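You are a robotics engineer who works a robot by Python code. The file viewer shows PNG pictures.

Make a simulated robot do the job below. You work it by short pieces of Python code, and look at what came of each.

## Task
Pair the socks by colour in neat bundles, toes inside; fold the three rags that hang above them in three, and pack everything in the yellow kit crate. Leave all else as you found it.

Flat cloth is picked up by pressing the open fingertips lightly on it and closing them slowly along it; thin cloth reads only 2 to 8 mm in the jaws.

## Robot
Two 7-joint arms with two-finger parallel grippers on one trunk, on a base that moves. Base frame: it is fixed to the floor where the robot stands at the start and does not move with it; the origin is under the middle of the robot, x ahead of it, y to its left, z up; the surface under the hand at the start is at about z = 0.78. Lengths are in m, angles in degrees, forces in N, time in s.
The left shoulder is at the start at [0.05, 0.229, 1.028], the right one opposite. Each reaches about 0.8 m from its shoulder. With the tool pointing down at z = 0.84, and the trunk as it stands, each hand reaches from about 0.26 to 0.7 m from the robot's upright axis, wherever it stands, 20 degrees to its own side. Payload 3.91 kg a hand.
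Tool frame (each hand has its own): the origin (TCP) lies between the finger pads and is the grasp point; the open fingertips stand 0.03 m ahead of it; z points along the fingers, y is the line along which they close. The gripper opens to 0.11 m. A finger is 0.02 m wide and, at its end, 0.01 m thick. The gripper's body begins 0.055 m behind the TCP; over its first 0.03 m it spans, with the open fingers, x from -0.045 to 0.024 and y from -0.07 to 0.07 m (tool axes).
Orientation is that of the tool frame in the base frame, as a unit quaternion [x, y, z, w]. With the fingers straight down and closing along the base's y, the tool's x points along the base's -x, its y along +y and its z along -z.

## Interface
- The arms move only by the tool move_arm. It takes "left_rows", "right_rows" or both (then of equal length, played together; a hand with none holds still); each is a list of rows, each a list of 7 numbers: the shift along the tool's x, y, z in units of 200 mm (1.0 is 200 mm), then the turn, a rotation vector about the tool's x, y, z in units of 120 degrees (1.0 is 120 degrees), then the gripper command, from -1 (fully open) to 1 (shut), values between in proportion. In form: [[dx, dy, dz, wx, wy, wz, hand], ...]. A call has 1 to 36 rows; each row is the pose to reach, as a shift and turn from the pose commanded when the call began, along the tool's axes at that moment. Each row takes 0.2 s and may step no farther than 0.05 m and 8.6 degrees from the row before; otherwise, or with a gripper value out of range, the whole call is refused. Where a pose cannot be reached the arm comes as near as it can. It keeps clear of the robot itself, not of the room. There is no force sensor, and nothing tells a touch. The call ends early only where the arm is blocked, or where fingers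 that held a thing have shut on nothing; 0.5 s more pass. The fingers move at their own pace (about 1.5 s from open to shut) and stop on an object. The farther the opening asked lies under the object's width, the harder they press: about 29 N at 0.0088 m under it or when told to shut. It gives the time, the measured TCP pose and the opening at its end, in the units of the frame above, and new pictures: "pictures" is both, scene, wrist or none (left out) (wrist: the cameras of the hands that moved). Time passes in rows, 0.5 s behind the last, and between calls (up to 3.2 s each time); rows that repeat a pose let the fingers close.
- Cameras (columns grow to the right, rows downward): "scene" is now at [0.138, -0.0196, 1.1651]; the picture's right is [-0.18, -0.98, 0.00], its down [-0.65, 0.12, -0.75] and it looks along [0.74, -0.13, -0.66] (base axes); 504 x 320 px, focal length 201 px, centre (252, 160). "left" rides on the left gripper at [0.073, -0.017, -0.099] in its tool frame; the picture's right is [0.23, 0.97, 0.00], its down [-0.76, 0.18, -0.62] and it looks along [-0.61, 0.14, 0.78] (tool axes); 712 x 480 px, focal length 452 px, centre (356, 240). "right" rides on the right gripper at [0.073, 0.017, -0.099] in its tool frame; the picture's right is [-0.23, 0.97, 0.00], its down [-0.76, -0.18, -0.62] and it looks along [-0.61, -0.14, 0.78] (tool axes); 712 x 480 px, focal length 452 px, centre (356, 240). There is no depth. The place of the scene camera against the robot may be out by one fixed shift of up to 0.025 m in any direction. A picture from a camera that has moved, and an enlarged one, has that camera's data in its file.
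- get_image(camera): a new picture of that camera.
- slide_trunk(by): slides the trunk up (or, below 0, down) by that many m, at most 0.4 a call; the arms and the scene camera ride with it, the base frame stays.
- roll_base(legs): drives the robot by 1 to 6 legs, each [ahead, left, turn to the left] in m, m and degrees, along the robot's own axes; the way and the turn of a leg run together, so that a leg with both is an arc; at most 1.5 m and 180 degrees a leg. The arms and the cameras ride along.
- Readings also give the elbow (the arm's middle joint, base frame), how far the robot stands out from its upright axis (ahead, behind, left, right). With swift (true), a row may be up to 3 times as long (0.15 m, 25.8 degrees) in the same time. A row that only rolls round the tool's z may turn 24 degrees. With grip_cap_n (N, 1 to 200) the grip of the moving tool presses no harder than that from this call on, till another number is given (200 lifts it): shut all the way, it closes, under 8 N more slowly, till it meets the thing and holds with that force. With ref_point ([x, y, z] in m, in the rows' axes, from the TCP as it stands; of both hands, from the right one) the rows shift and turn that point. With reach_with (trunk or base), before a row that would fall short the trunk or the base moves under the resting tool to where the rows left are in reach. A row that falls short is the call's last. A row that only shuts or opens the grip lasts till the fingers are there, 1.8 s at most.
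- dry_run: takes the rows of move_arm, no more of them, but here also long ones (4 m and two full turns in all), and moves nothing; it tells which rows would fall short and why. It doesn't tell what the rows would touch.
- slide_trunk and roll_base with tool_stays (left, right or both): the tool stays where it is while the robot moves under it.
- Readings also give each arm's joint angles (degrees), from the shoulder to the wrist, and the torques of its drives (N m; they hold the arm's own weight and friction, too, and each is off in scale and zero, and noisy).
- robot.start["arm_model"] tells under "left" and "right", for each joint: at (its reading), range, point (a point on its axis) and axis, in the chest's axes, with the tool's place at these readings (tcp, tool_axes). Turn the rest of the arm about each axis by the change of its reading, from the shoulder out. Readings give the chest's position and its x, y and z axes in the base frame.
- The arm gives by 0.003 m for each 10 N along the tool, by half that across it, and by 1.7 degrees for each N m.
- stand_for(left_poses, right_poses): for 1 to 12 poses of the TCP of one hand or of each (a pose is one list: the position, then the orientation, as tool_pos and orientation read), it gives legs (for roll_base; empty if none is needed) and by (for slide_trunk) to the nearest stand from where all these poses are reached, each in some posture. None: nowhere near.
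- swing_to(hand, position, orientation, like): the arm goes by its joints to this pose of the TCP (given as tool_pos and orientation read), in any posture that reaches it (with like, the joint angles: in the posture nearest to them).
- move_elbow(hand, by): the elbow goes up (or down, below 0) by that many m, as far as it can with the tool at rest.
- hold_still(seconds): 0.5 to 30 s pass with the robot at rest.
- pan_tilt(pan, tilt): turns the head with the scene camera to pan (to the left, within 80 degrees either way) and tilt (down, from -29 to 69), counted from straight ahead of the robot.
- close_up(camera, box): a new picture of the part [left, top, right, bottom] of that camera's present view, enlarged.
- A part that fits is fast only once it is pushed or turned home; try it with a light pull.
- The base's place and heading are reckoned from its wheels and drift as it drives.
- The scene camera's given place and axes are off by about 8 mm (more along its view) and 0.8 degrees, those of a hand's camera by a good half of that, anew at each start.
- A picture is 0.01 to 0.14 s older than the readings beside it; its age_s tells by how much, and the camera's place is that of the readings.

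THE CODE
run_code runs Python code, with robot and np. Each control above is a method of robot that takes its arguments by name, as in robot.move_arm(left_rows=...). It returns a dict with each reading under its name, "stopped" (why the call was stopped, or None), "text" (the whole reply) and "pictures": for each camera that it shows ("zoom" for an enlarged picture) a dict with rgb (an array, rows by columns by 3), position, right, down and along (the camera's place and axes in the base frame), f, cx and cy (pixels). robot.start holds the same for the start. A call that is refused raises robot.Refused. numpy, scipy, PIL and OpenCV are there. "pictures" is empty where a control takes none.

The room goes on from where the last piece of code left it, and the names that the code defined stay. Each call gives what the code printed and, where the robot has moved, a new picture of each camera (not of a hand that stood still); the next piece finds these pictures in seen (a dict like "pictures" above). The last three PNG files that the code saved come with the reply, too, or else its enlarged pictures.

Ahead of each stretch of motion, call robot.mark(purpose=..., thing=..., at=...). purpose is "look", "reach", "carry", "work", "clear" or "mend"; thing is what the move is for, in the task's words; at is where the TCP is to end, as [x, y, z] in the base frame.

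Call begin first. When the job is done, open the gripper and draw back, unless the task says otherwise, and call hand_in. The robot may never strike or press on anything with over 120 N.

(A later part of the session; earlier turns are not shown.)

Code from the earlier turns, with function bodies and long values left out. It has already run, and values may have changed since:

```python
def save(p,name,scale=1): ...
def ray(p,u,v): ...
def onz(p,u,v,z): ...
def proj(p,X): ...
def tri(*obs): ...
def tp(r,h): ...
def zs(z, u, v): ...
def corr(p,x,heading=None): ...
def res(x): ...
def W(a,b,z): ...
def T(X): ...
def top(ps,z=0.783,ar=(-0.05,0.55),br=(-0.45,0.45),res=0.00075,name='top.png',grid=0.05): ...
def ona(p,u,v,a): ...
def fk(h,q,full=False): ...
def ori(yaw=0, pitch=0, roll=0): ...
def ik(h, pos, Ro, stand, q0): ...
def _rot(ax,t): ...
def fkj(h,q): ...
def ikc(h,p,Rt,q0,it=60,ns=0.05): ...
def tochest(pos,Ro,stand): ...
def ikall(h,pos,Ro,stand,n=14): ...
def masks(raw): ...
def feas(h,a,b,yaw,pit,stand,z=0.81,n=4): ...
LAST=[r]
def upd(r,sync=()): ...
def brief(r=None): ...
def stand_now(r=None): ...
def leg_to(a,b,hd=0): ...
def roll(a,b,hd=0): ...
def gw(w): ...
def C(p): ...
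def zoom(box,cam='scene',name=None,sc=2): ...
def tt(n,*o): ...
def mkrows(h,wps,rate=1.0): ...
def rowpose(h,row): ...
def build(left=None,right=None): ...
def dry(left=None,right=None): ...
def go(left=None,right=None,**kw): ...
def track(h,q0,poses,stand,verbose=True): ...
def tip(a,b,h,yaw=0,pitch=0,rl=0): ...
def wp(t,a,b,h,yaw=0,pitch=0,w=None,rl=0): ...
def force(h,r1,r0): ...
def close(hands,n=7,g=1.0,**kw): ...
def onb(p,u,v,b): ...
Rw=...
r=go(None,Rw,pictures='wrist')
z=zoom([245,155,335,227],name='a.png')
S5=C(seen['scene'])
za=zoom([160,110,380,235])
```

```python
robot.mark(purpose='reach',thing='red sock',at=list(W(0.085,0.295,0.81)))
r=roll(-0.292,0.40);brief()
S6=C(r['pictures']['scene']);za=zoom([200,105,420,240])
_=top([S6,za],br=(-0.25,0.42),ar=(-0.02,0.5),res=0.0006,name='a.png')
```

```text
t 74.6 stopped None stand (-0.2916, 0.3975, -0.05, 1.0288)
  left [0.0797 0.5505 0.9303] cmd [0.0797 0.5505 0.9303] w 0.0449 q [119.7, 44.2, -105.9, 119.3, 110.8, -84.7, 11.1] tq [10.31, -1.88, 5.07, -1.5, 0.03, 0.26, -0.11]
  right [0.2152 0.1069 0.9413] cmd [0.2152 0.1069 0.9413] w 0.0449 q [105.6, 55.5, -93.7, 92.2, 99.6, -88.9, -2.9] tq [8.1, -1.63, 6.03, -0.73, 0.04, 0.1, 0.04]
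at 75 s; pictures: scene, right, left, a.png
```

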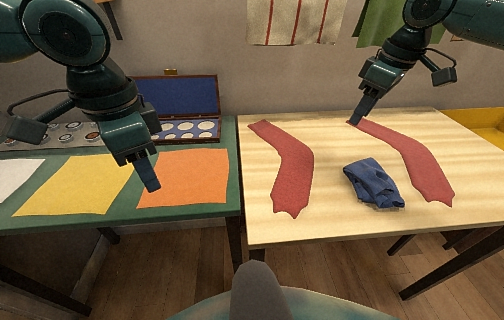

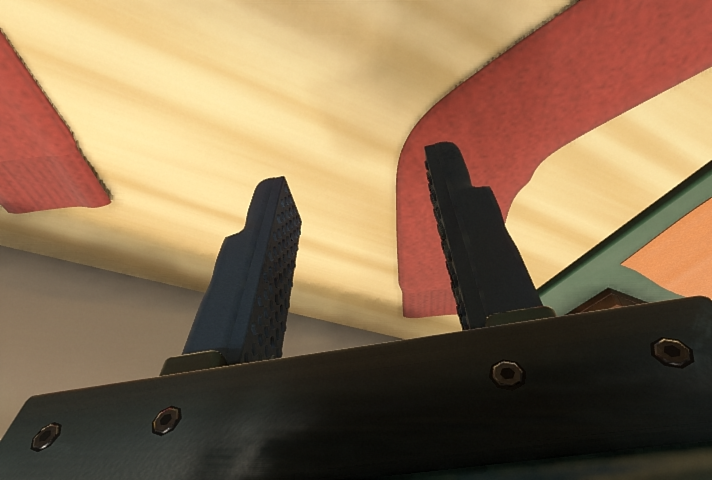

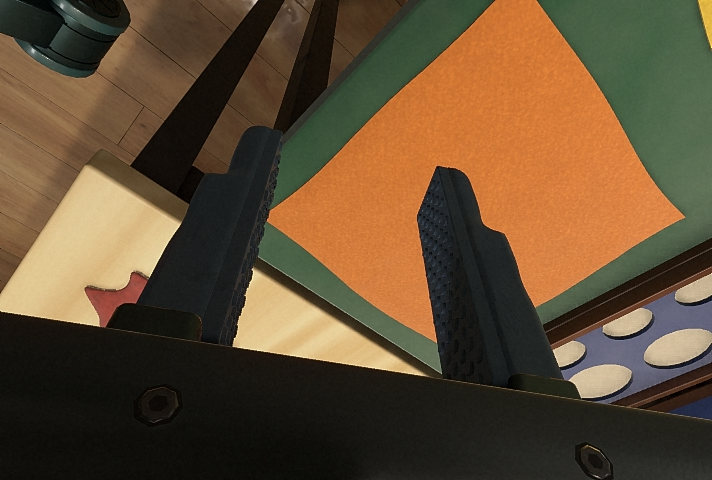

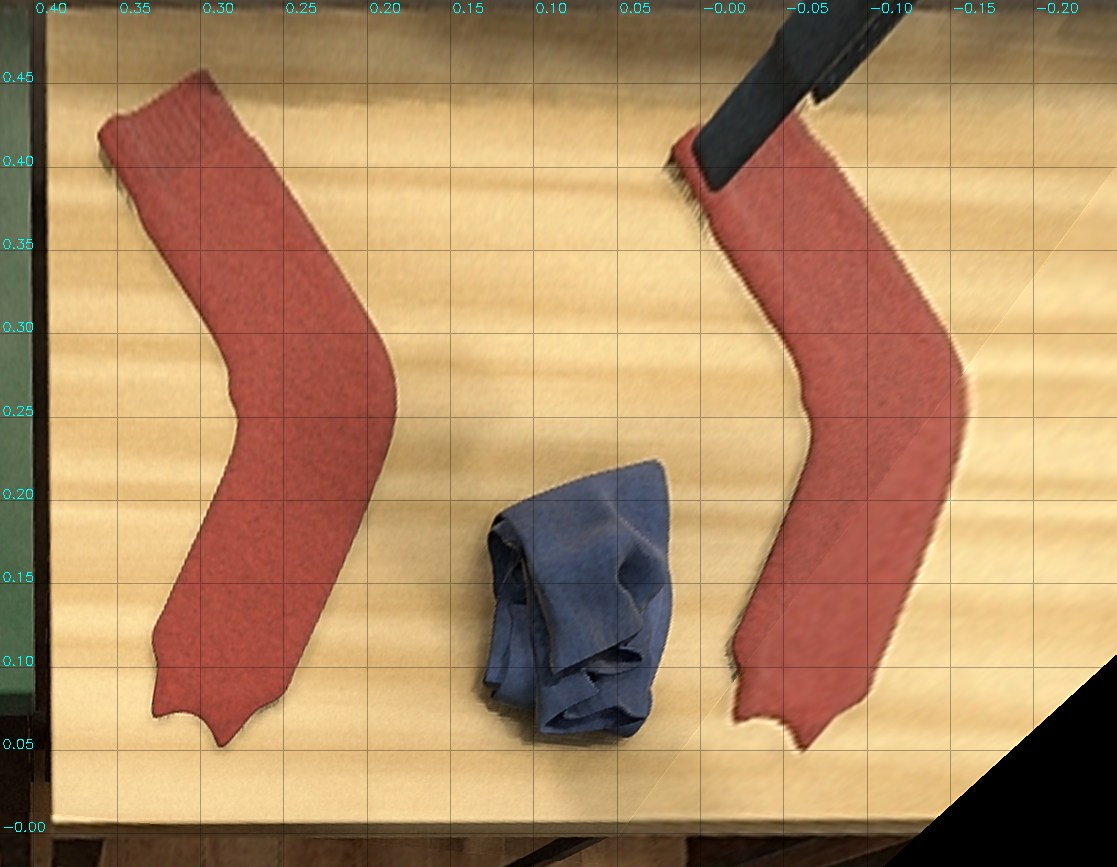

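```python
Lw=[wp(10,0.090,0.295,0.025,-114,0,0.04)];Rw=[wp(10,0.418,0.317,0.03,32,26,0.034)]
d=dry(Lw+[wp(12,0.09,0.295,0,-114),wp(19,0.05,0.255,0.17,-114)],Rw+[wp(12,0.42,0.318,0,32,26),wp(19,0.36,0.278,0.17,32,26)])
if 'every row' in d['text']:
    r=go(Lw,Rw,pictures='both');brief()
    _=top([r['pictures']['left']],br=(0.2,0.4),ar=(0,0.2),res=0.0003,name='a.png',grid=0.02)
    _=top([r['pictures']['right']],br=(0.22,0.42),ar=(0.32,0.5),res=0.0003,name='b.png',grid=0.02)
```

```text
19 rows every row is in reach
t 77.2 stopped None stand (-0.2912, 0.3969, -0.05, 1.0286)
  left [0.0897 0.2937 0.8349] cmd [0.09  0.295 0.835] w 0.0419 q [101.9, -3.5, -103.2, 87.2, 103.0, -77.0, -26.2] tq [13.26, 1.89, 5.66, -0.75, -0.03, 0.27, -0.06]
  right [0.4059 0.3093 0.84  ] cmd [0.4068 0.31   0.8405] w 0.0329 q [88.8, 9.9, -91.7, 40.1, 91.5, -61.9, -2.4] tq [12.79, 1.16, 4.22, 0.93, 0.05, 0.33, 0.06]
at 77 s; pictures: scene, right, left, a.png, b.png
```

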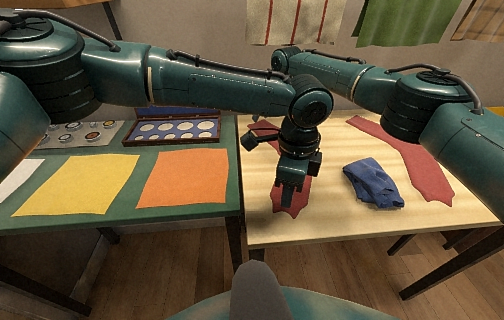

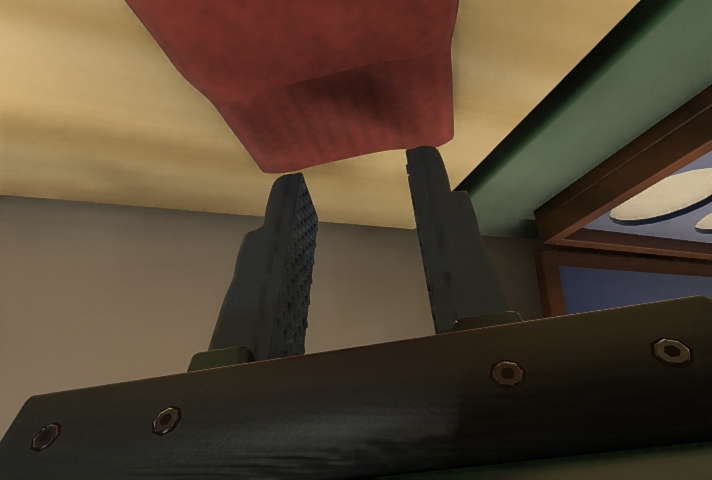

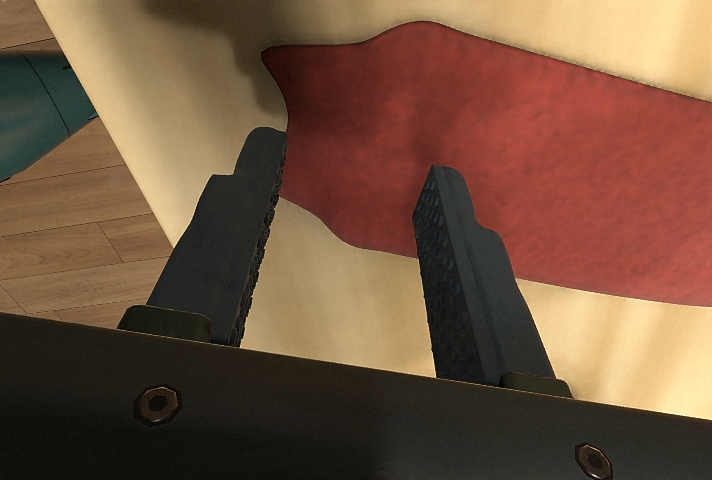

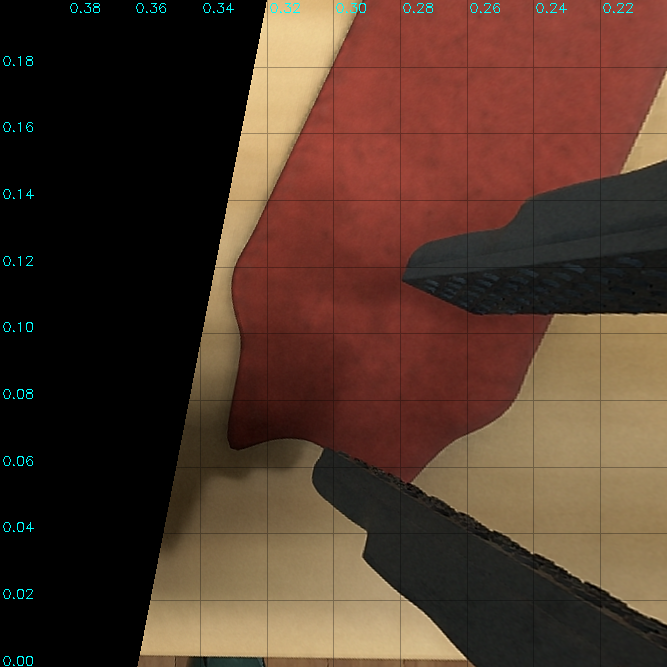

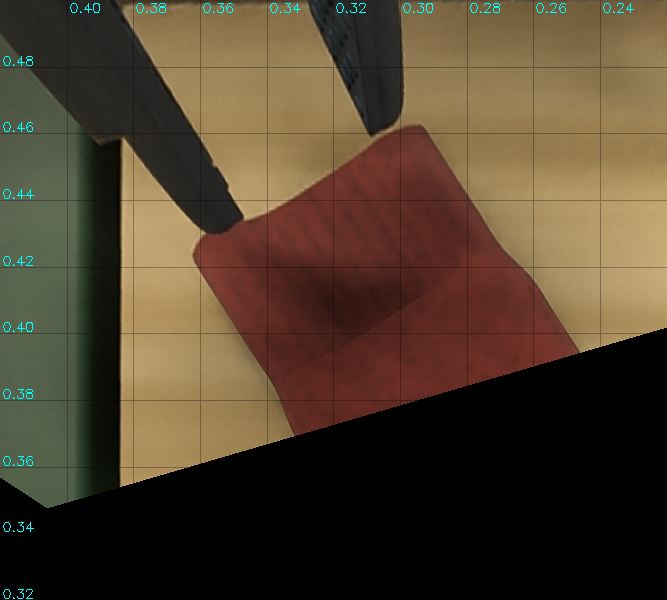

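```python
r0=LAST[0]
Lw=[wp(3,0.0907,0.293,-0.002,-114),wp(4,0.0907,0.293,-0.002,-114,0,0.042),wp(11,0.107,0.2857,-0.002,-114,0,0.0),wp(12,0.107,0.2857,-0.002,-114,0,0.0)]
Rw=[wp(3,0.423,0.3155,-0.002,32,26),wp(4,0.423,0.3155,-0.002,32,26,0.033),wp(11,0.423,0.3155,-0.0025,32,26,0.0)]
r=go(Lw,Rw,pictures='wrist');brief();print(force('left',r,r0),force('right',r,r0))
```

```text
t 80.6 stopped None stand (-0.2912, 0.3969, -0.05, 1.0285)
  left [0.106  0.2848 0.8095] cmd [0.107  0.2857 0.808 ] w 0.0034 q [98.3, -5.8, -104.7, 81.6, 100.6, -76.1, -28.9] tq [11.05, 1.15, 4.09, -1.18, -0.19, 0.41, -0.11]
  right [0.4116 0.3082 0.8119] cmd [0.4118 0.3085 0.808 ] w 0.0044 q [85.5, 7.9, -90.5, 35.1, 90.9, -59.4, -5.5] tq [8.38, -0.14, 2.39, 0.04, 0.0, -0.14, -0.01]
[-0.9045  0.9562  6.4269] [-0.936  -0.8994  7.4058]
at 81 s; pictures: scene, right, left
```

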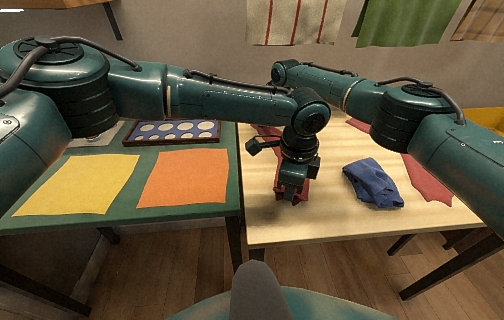

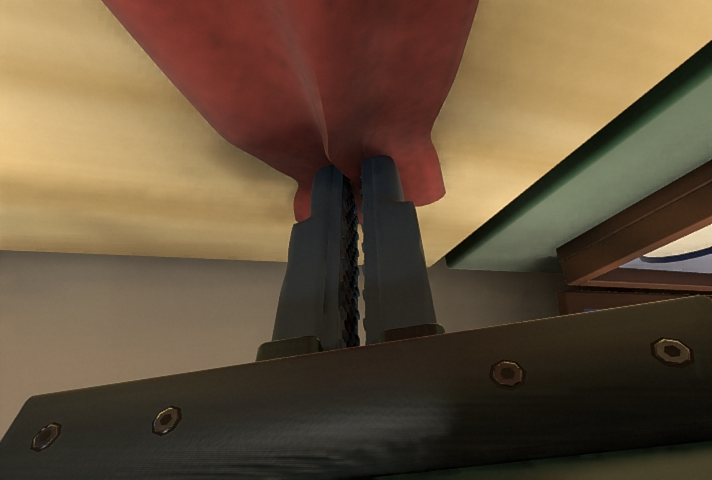

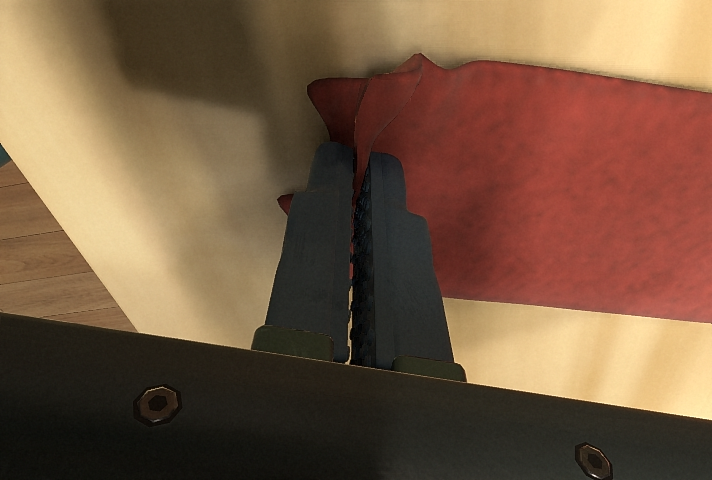

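```python
robot.mark(purpose='carry',thing='red sock',at=list(W(0.1,-0.06,0.812)))
Lw=[wp(2,0.106,0.284,0.03,-114),wp(7,0.047,0.25,0.17,-114)];Rw=[wp(2,0.421,0.314,0.03,32,26),wp(7,0.363,0.28,0.17,32,26)]
d=dry(Lw,Rw)
if 'every row' in d['text']:
    r=go(Lw,Rw,pictures='both');brief()
    z=zoom([220,70,420,220],name='a.png')
```

```text
7 rows every row is in reach
t 82.6 stopped None stand (-0.2912, 0.3969, -0.05, 1.0299)
  left [0.0469 0.2491 0.9797] cmd [0.047 0.25  0.98 ] w 0.0032 q [114.8, -10.5, -89.1, 79.3, 114.8, -91.1, -23.7] tq [10.76, 4.43, 5.11, -1.65, -0.04, 0.35, -0.09]
  right [0.3515 0.2723 0.9798] cmd [0.3518 0.273  0.9805] w 0.0042 q [102.8, 24.4, -89.6, 63.0, 94.6, -74.6, 7.5] tq [10.69, -0.54, 5.49, -0.77, 0.09, 0.37, -0.04]
at 83 s; pictures: scene, right, left, a.png
```

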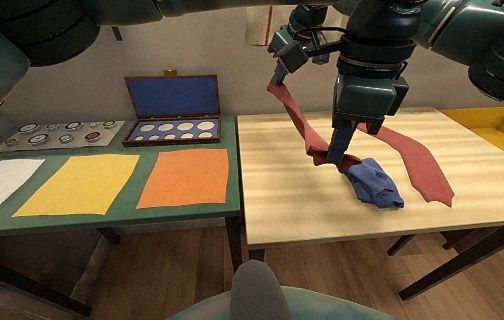

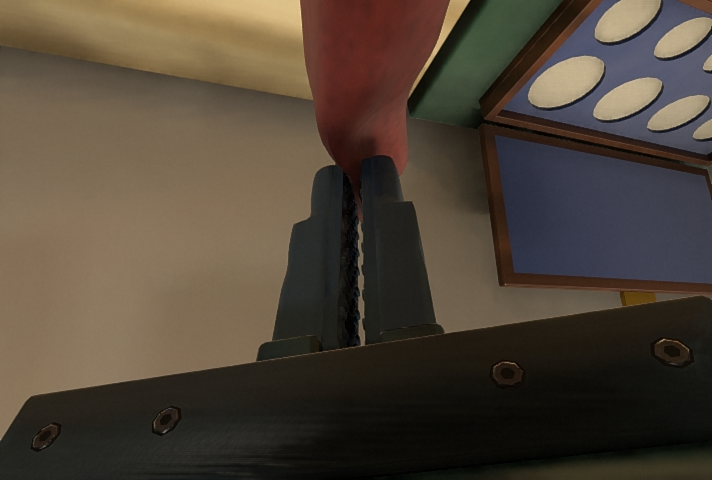

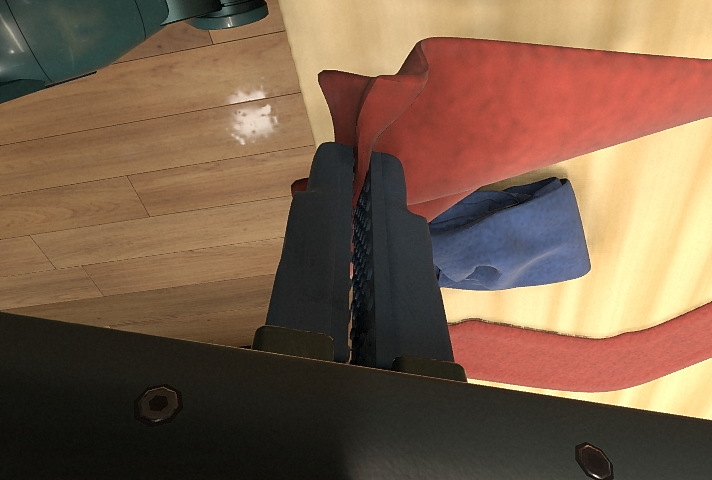

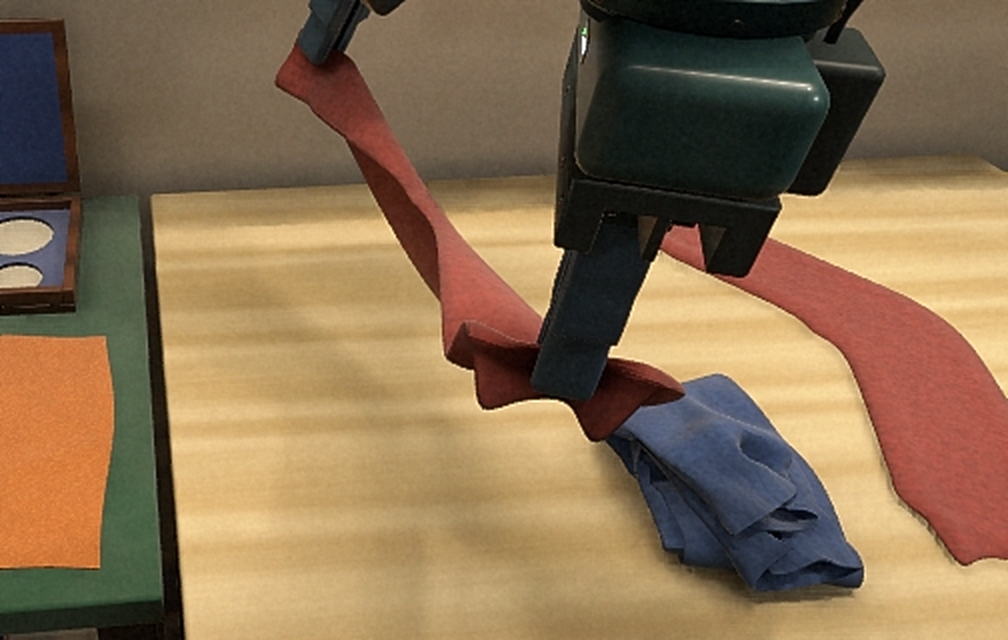

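```python
r=roll(-0.292,0.005);brief()
S7=C(r['pictures']['scene']);z=zoom([200,70,400,230],name='a.png')
wl=robot.get_image(camera='left')['pictures']['left'];wr=robot.get_image(camera='right')['pictures']['right']
_=top([S7,z],br=(-0.3,0.2),ar=(-0.02,0.5),res=0.0006,name='b.png')
_=top([wl],br=(-0.3,0.2),ar=(-0.02,0.5),res=0.0006,name='c.png')
```

```text
t 87.1 stopped None stand (-0.2986, 0.0052, -0.35, 1.0298)
  left [ 0.0425 -0.1404  0.9799] cmd [ 0.0425 -0.1404  0.9799] w 0.0032 q [114.8, -10.5, -89.1, 79.3, 114.7, -91.1, -23.7] tq [10.79, 4.54, 5.14, -1.7, 0.01, 0.34, -0.07]
  right [ 0.3471 -0.1193  0.9799] cmd [ 0.3471 -0.1193  0.9799] w 0.0042 q [102.8, 24.4, -89.6, 62.9, 94.6, -74.6, 7.5] tq [10.97, -0.21, 5.34, -0.23, -0.01, 0.31, 0.03]
at 87 s; pictures: scene, right, left, a.png, b.png, c.png
```

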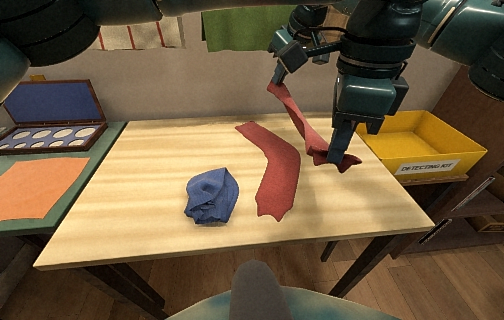

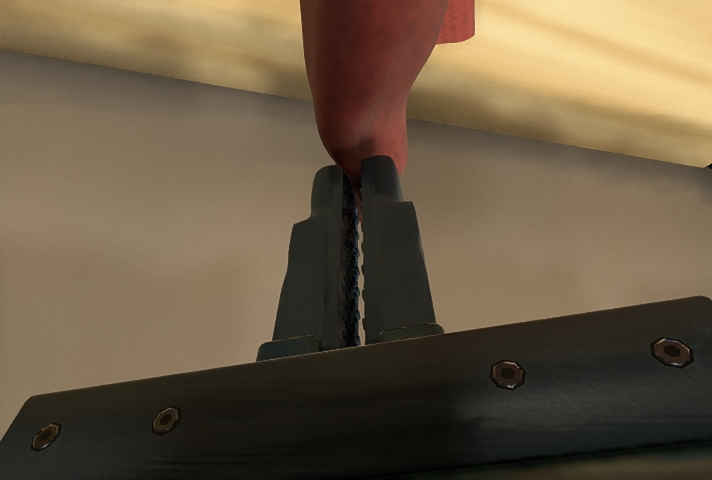

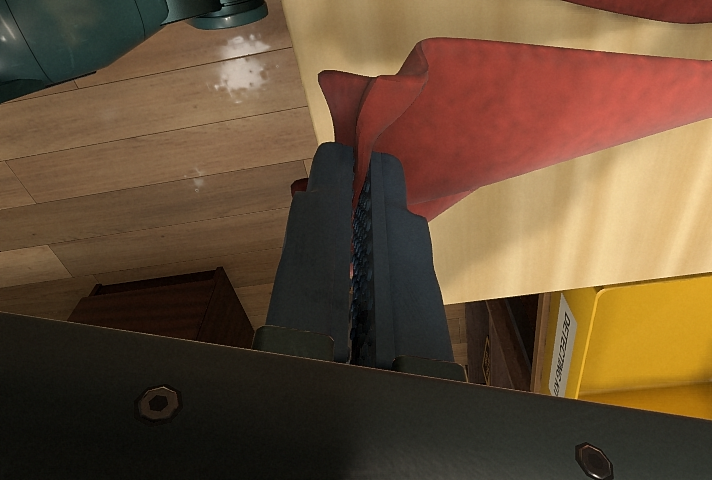

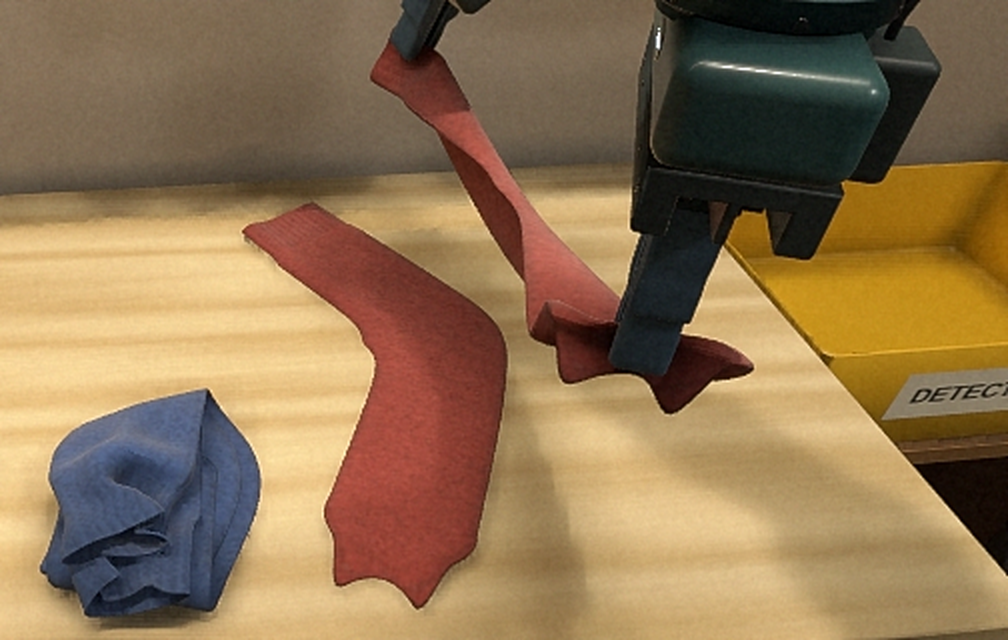

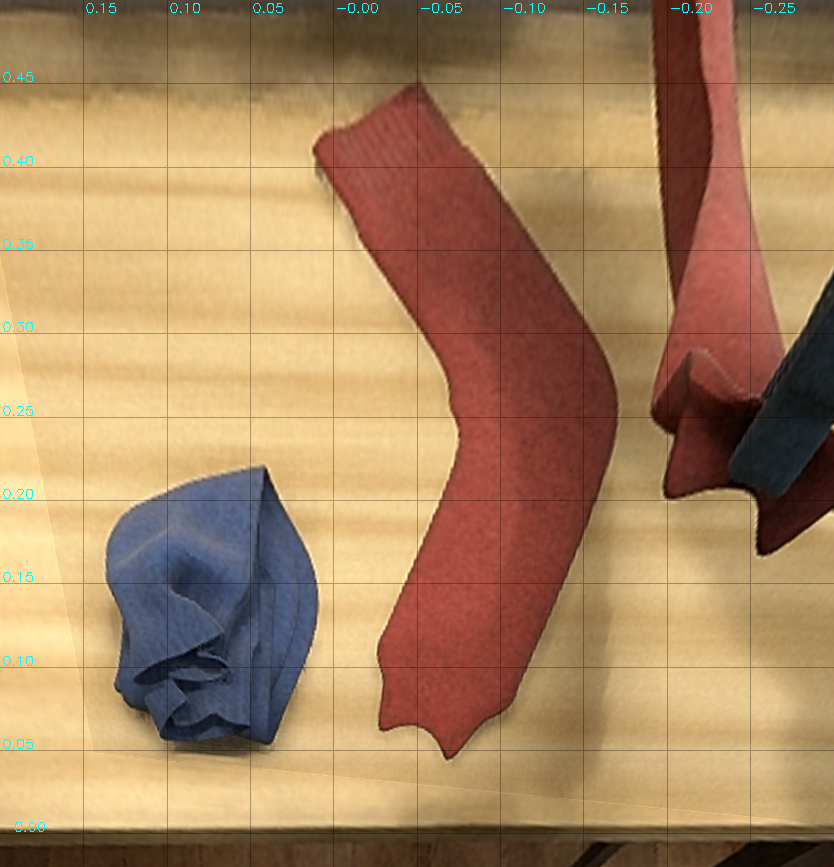

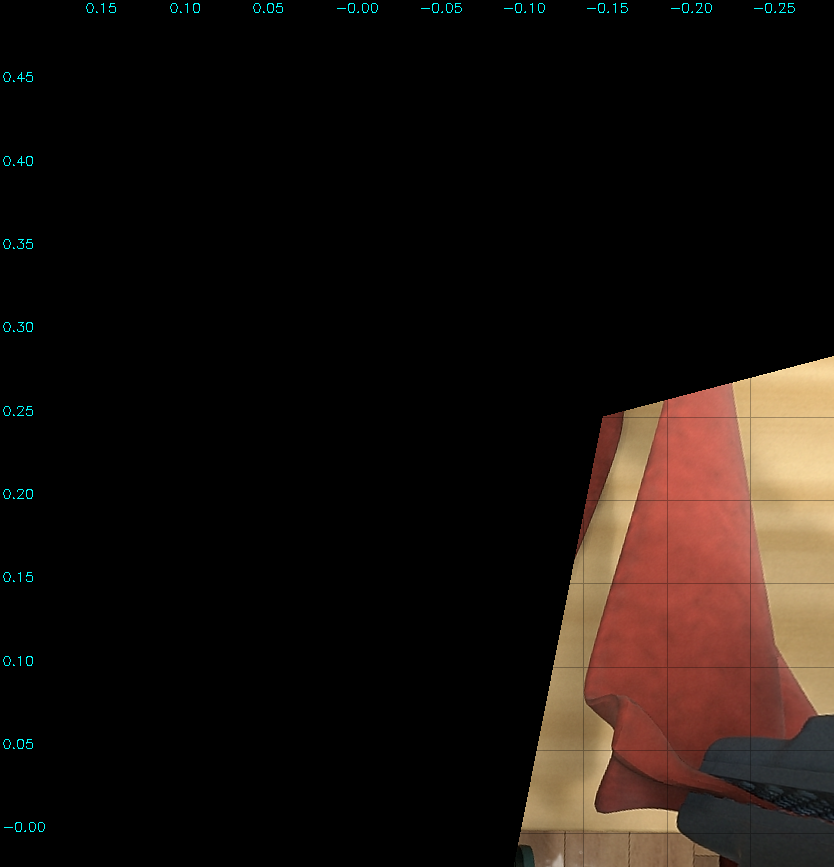

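```python
for zz in (0.0,0.3,0.5): print(zz,[T(onz(wl,u,v,zz)) for u,v in [(222,268),(97,285),(255,330),(240,25)]])
r0=LAST[0]
Lw=[wp(4,0.094,-0.136,0.11,-113),wp(7,0.10,-0.103,0.06,-112),wp(10,0.10,-0.069,0.018,-112),wp(12,0.10,-0.064,0.0,-112)]
Rw=[wp(4,0.408,-0.108,0.11,33,27),wp(7,0.415,-0.074,0.06,33,27),wp(10,0.415,-0.036,0.018,33,27),wp(12,0.415,-0.0345,0.0,33,27)]
d=dry(Lw,Rw)
if 'every row' in d['text']:
    r=go(Lw,Rw,pictures='both');brief();print(force('left',r,r0),force('right',r,r0))
    z=zoom([210,100,370,230],name='a.png')
```

```text
0.0 [array([-0.5562, -0.9355,  0.    ]), array([-0.9913, -0.9272,  0.    ]), array([-0.5519, -1.2431,  0.    ]), array([-0.246 , -0.2611,  0.    ])]
0.3 [array([-0.3856, -0.6942,  0.3   ]), array([-0.6998, -0.6882,  0.3   ]), array([-0.3825, -0.9163,  0.3   ]), array([-0.1617, -0.2072,  0.3   ])]
0.5 [array([-0.2719, -0.5333,  0.5   ]), array([-0.5054, -0.5289,  0.5   ]), array([-0.2696, -0.6984,  0.5   ]), array([-0.1054, -0.1713,  0.5   ])]
12 rows every row is in reach
t 89.9 stopped None stand (-0.2986, 0.0049, -0.35, 1.0305)
  left [ 0.0997 -0.0648  0.8114] cmd [ 0.1   -0.064  0.81 ] w 0.0034 q [99.4, 1.9, -105.4, 90.6, 99.4, -74.7, -25.5] tq [11.48, 1.99, 4.02, -0.25, -0.14, 0.08, -0.04]
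  right [ 0.4036 -0.0417  0.8144] cmd [ 0.4036 -0.0419  0.8104] w 0.0042 q [85.1, 3.3, -89.3, 33.9, 88.0, -58.7, -2.9] tq [8.85, 0.14, 2.58, 1.13, 0.16, -0.1, 0.08]
[ 0.7919 -0.4793  0.8979] [ 1.1532 -0.0829  3.6198]
at 90 s; pictures: scene, right, left, a.png
```

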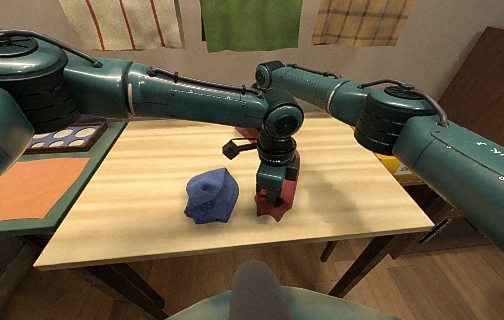

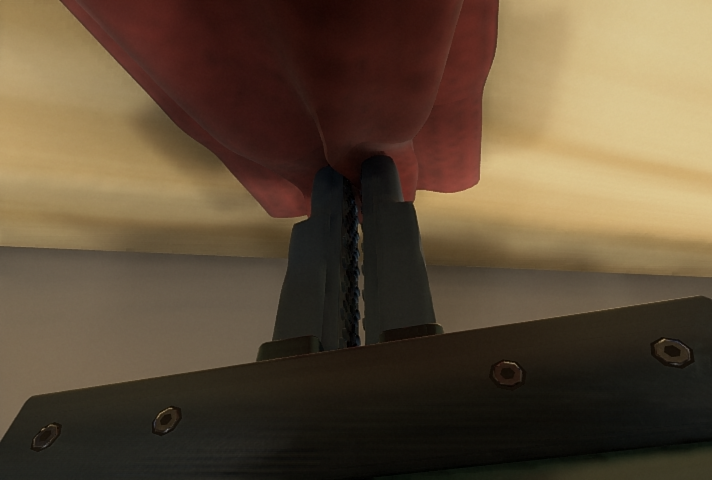

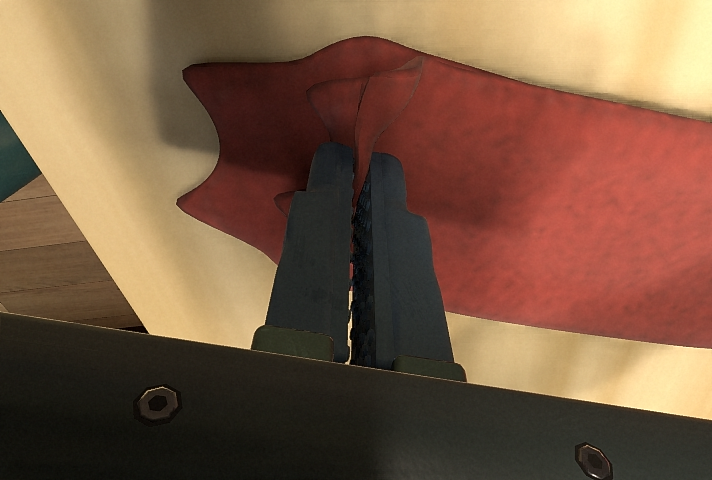

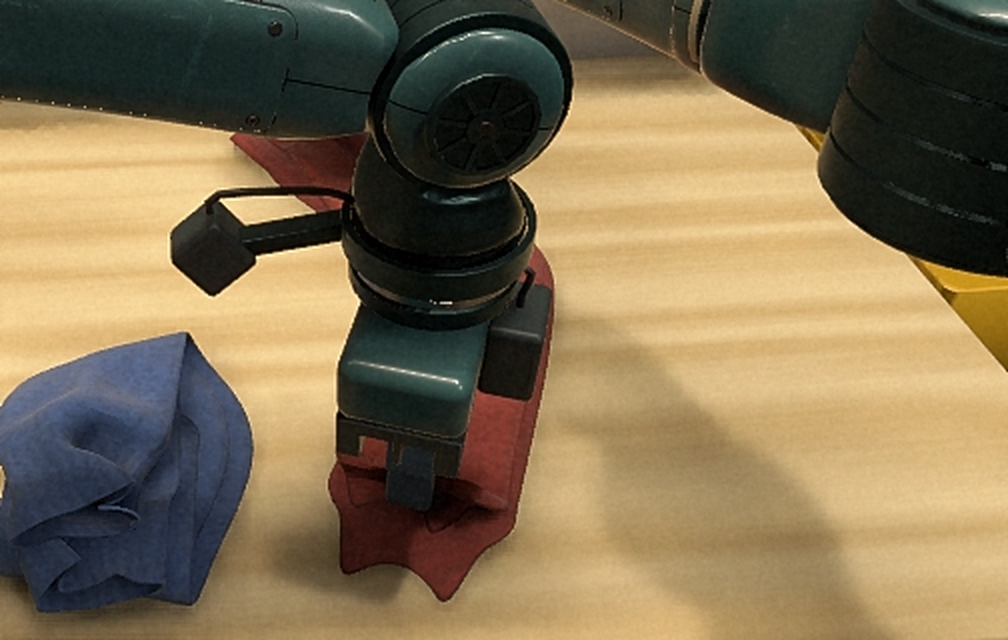

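```python
Lw=[wp(1,0.10,-0.064,-0.0005,-112,0,0.003),wp(7,0.0825,-0.057,-0.0005,-112,0,0.042)]
Rw=[wp(1,0.415,-0.0345,0.0,33,27,0.004),wp(7,0.415,-0.0335,0.0,33,27,0.042)]
r=go(Lw,Rw,pictures='both');brief();print(force('left',r,r0),force('right',r,r0))
```

```text
t 91.7 stopped None stand (-0.2986, 0.005, -0.35, 1.0303)
  left [ 0.0829 -0.0581  0.8108] cmd [ 0.0825 -0.057   0.8095] w 0.0423 q [99.9, 3.3, -105.4, 95.5, 98.2, -74.2, -21.9] tq [11.11, 1.3, 4.16, 0.7, 0.31, 0.14, -0.1]
  right [ 0.4039 -0.0412  0.8144] cmd [ 0.4036 -0.0409  0.8104] w 0.0417 q [85.0, 2.7, -88.9, 32.6, 88.3, -59.3, -3.8] tq [9.3, -1.11, 2.5, 0.64, 0.1, -0.07, -0.12]
[ 3.1583 -0.2741  0.7698] [ 1.0343 -0.5964  3.2813]
at 92 s; pictures: scene, right, left
```

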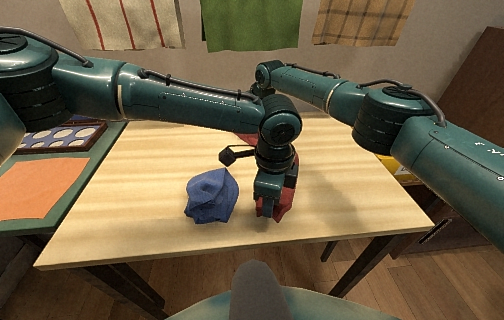

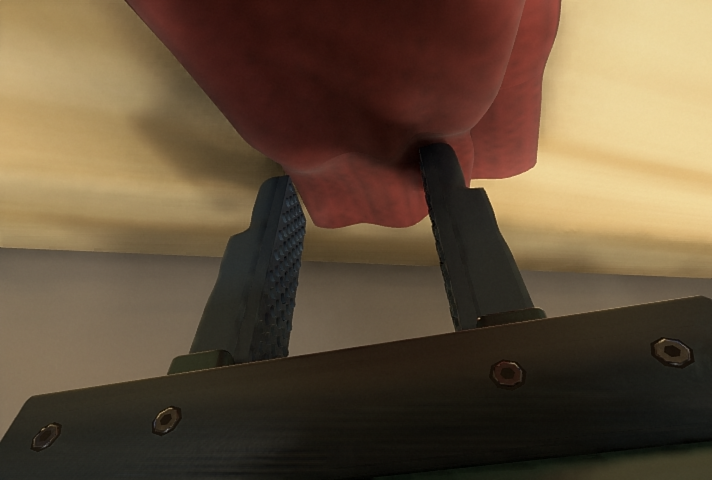

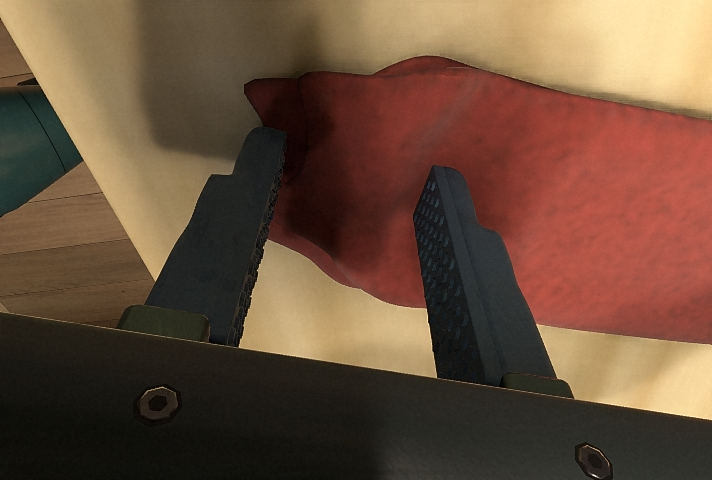

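```python
robot.mark(purpose='work',thing='toes of the red socks',at=list(tip(0.0825,-0.057,0,-112)[0]))
Lw=[wp(3,0.0825,-0.057,-0.0025,-112,0,0.042,rl=1),wp(10,0.0825,-0.057,-0.003,-112,0,0.0,rl=2),wp(11,0.0825,-0.057,-0.003,-112,0,0.0,rl=2)]
Rw=[wp(2,0.412,-0.035,0.028,33,27,0.042),wp(11,0.28,-0.23,0.12,72,0,0.04)]
r=go(Lw,Rw,pictures='both');brief();print(force('left',r,r0))
z=zoom([230,150,330,230],name='a.png')
```

```text
t 94.9 stopped None stand (-0.2986, 0.005, -0.35, 1.0308)
  left [ 0.0823 -0.0576  0.8106] cmd [ 0.0815 -0.0566  0.807 ] w 0.007 q [100.2, 3.8, -105.8, 97.4, 96.1, -72.8, -19.7] tq [9.36, 0.83, 2.8, 0.53, 0.31, -0.08, -0.06]
  right [ 0.2799 -0.2292  0.9298] cmd [ 0.28 -0.23  0.93] w 0.0419 q [101.4, 32.4, -93.6, 65.2, 97.7, -96.3, -39.6] tq [10.15, -1.41, 5.13, -0.5, 0.03, 0.0, 0.03]
[ 3.05   -1.0291  5.3473]
at 95 s; pictures: scene, right, left, a.png
```

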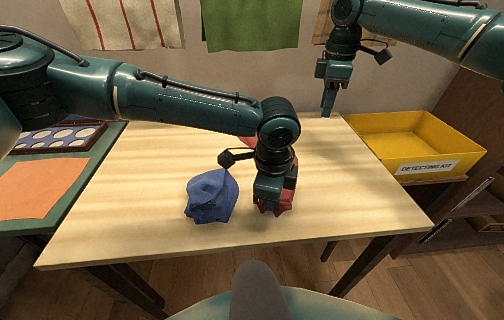

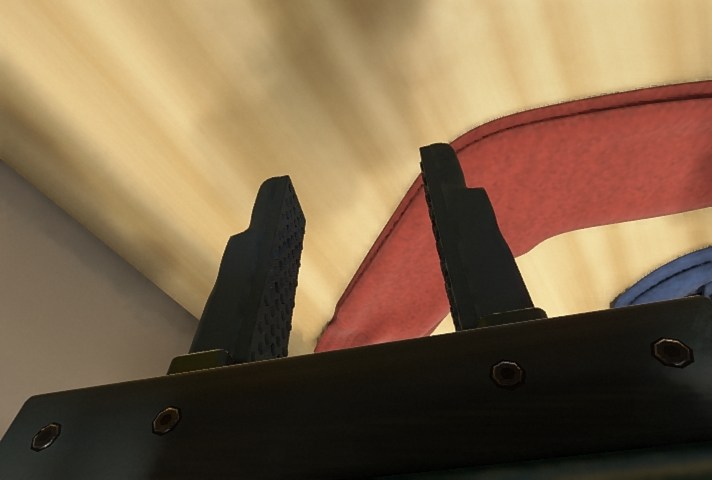

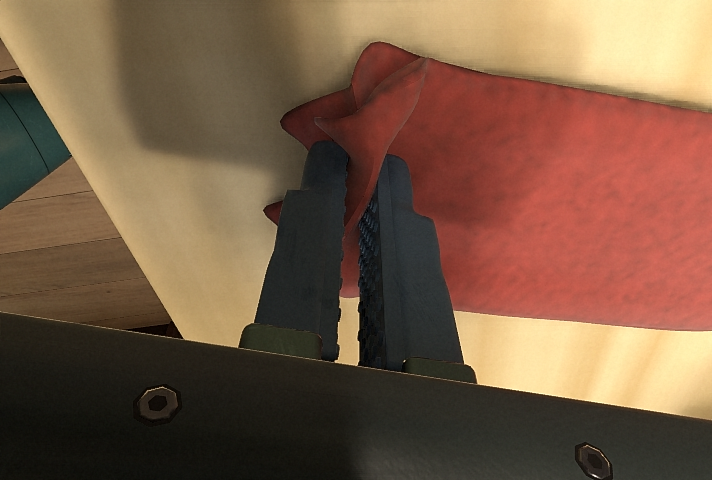

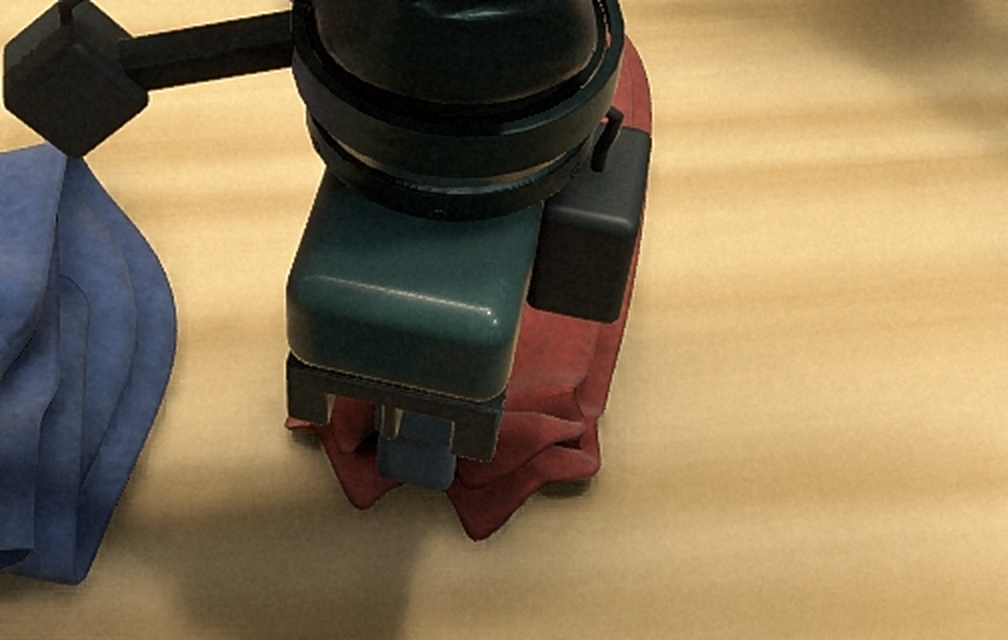

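```python
robot.mark(purpose='work',thing='toes of the red socks',at=list(tip(0.124,-0.099,0.024,-95,0,-32)[0]))
Lw=[wp(2,0.073,-0.056,0.012,-112),wp(7,-0.038,-0.057,0.014,-112),wp(9,-0.021,-0.061,0.048,-110,0,rl=-4),wp(11,0.019,-0.073,0.076,-106,0,rl=-12),wp(13,0.065,-0.087,0.078,-101,0,rl=-21),wp(15,0.105,-0.096,0.052,-97,0,rl=-28),wp(17,0.124,-0.099,0.024,-95,0,rl=-32)]
d=dry(Lw)
if 'every row' in d['text']:
    r=go(Lw,pictures='both');brief()
    z=zoom([210,120,370,245],name='a.png')
```

```text
17 rows every row is in reach
t 98.8 stopped None stand (-0.2986, 0.005, -0.35, 1.0299)
  left [ 0.1396 -0.1008  0.8296] cmd [ 0.1398 -0.1004  0.8294] w 0.0064 q [88.6, -19.1, -99.4, 32.8, 120.6, -105.6, -40.8] tq [15.3, 0.81, 2.96, -0.1, 0.24, -0.02, -0.01]
  right [ 0.2801 -0.2292  0.9295] cmd [ 0.28 -0.23  0.93] w 0.0419 q [101.5, 32.4, -93.6, 65.2, 97.7, -96.4, -39.6] tq [10.22, -0.61, 5.37, -0.49, 0.08, 0.01, 0.02]
at 99 s; pictures: scene, left, a.png
```

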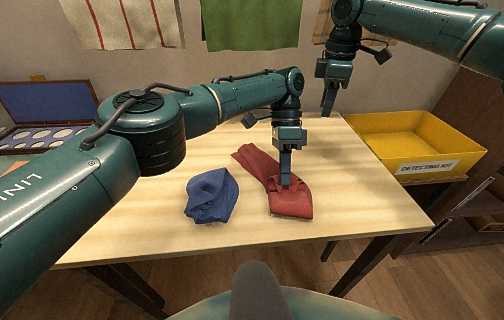

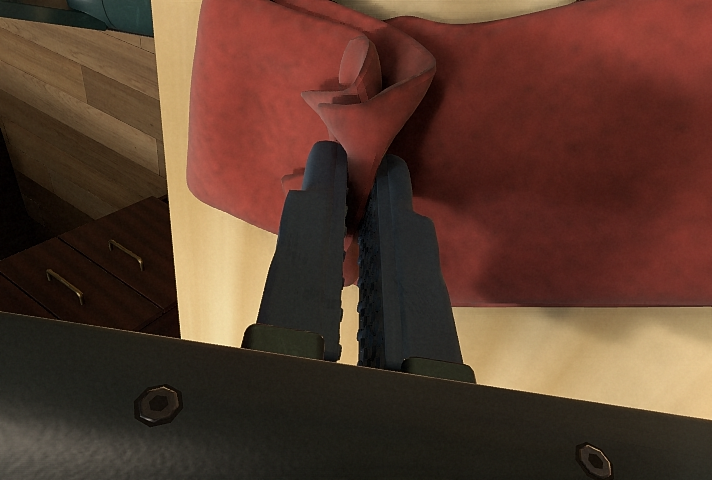

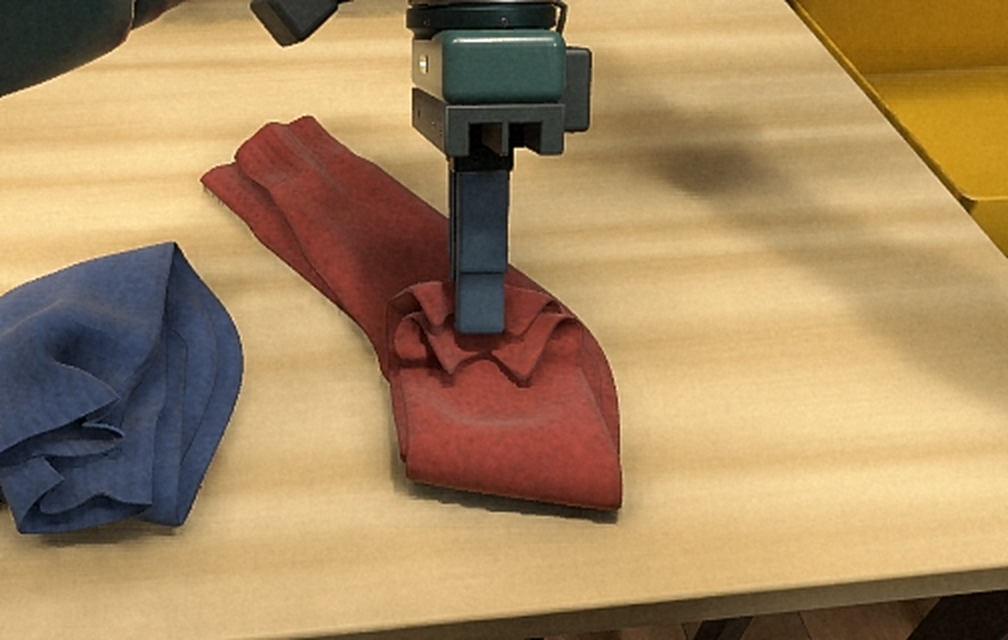

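```python
robot.mark(purpose='clear',thing='red socks',at=list(W(0.12,0.2,0.93)))
Lw=[wp(3,0.125,-0.099,0.025,-95,0,0.04,rl=-32),wp(6,0.145,-0.088,0.06,-93,0,0.045,rl=-22),wp(15,0.12,0.2,0.12,-45,0,0.08,rl=0)]
Rw=[wp(6,0.28,-0.23,0.12,72,0),wp(15,0.27,-0.09,0.09,105,0)]
r=go(Lw,Rw,pictures='both');brief()
z=zoom([205,125,345,235],name='a.png')
_=top([C(r['pictures']['scene']),z],z=0.786,br=(-0.22,0.16),ar=(-0.02,0.38),res=0.0005,name='b.png',grid=0.02)
```

```text
t 103.0 stopped None stand (-0.2986, 0.0049, -0.35, 1.0293)
  left [0.1195 0.1994 0.9297] cmd [0.12 0.2  0.93] w 0.0803 q [119.4, 47.4, -109.0, 111.4, 109.2, -86.2, 15.4] tq [10.37, -2.02, 5.28, -1.89, 0.01, 0.16, -0.1]
  right [ 0.2707 -0.0895  0.8997] cmd [ 0.27 -0.09  0.9 ] w 0.0419 q [97.6, 16.9, -91.7, 63.8, 96.7, -93.6, -58.4] tq [10.84, 0.97, 5.24, 0.16, 0.11, 0.08, 0.08]
at 103 s; pictures: scene, right, left, a.png, b.png
```

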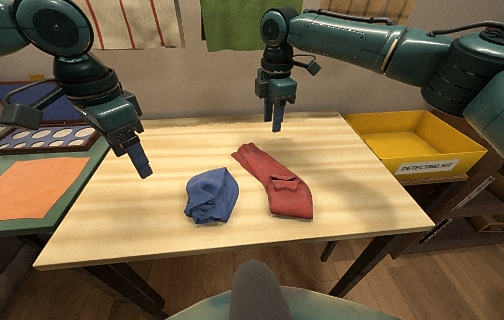

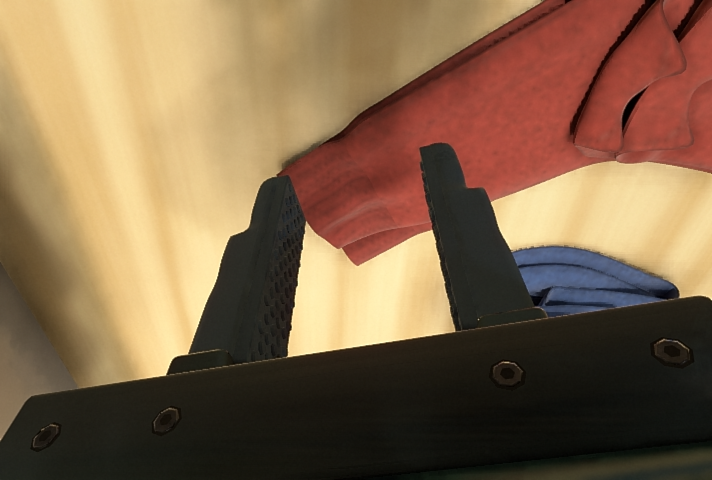

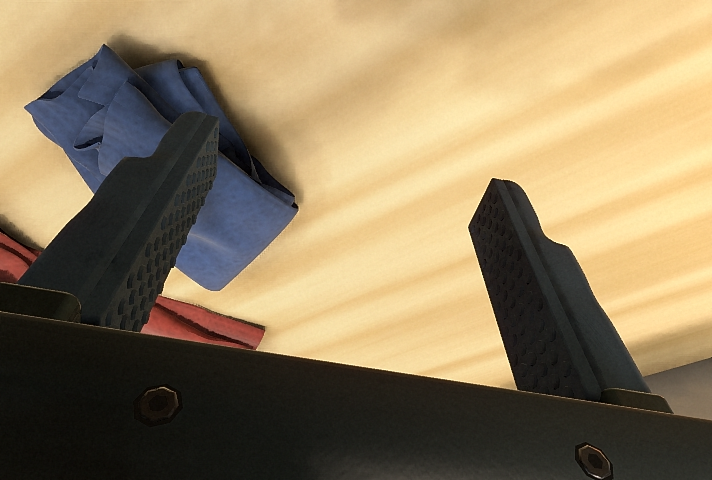

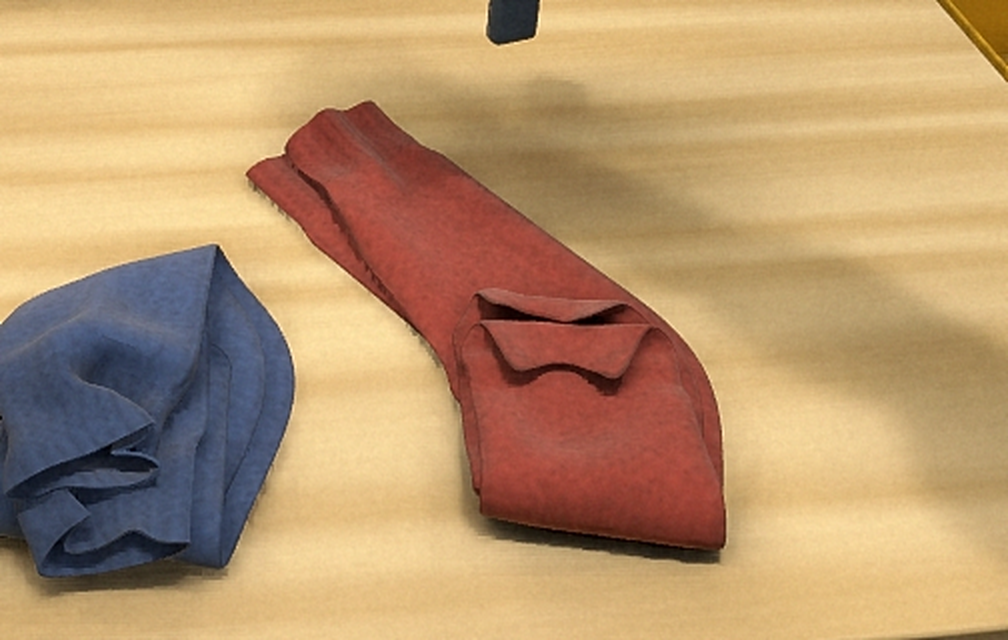

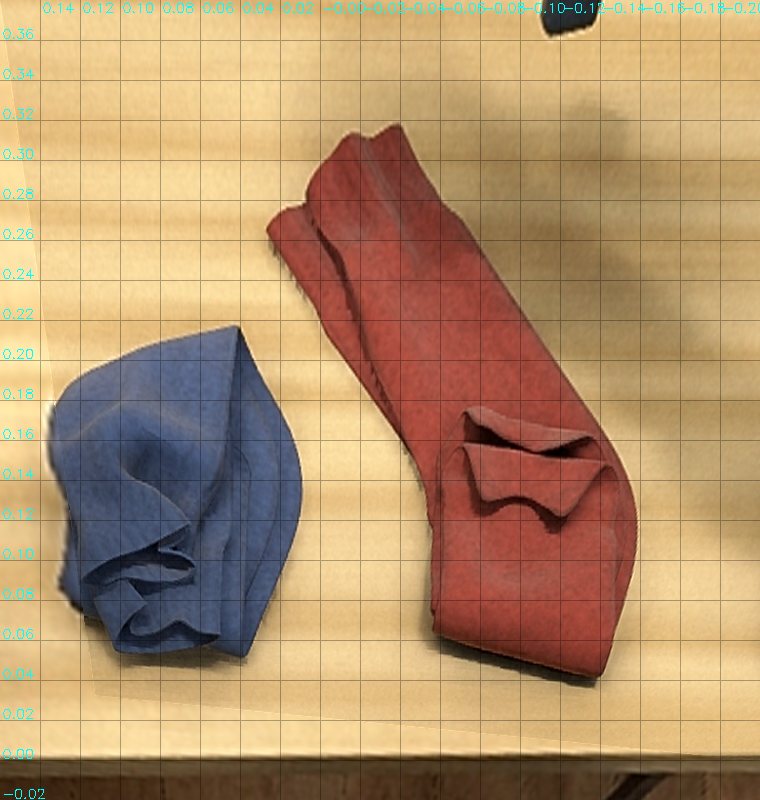

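```python
robot.mark(purpose='reach',thing='cuffs of the red socks',at=list(tip(0.275,-0.022,0,126,0,4)[0]))
Rw=[wp(5,0.275,-0.022,0.028,126,0,0.042,rl=4)]
r=go(None,Rw,pictures='both');brief()
_=top([r['pictures']['right']],br=(-0.12,0.08),ar=(0.18,0.38),res=0.0003,name='b.png',grid=0.02)
```

```text
t 104.6 stopped None stand (-0.2986, 0.0049, -0.35, 1.03)
  left [0.1195 0.1993 0.9297] cmd [0.12 0.2  0.93] w 0.0803 q [119.3, 47.4, -109.1, 111.4, 109.1, -86.1, 15.3] tq [10.58, -1.44, 5.13, -1.47, 0.0, 0.24, -0.1]
  right [ 0.2766 -0.0204  0.8377] cmd [ 0.2767 -0.0208  0.8379] w 0.0419 q [91.6, 1.3, -94.5, 46.9, 94.9, -92.1, -80.9] tq [11.48, 0.92, 4.53, 0.47, 0.05, -0.01, 0.06]
at 105 s; pictures: scene, right, b.png
```

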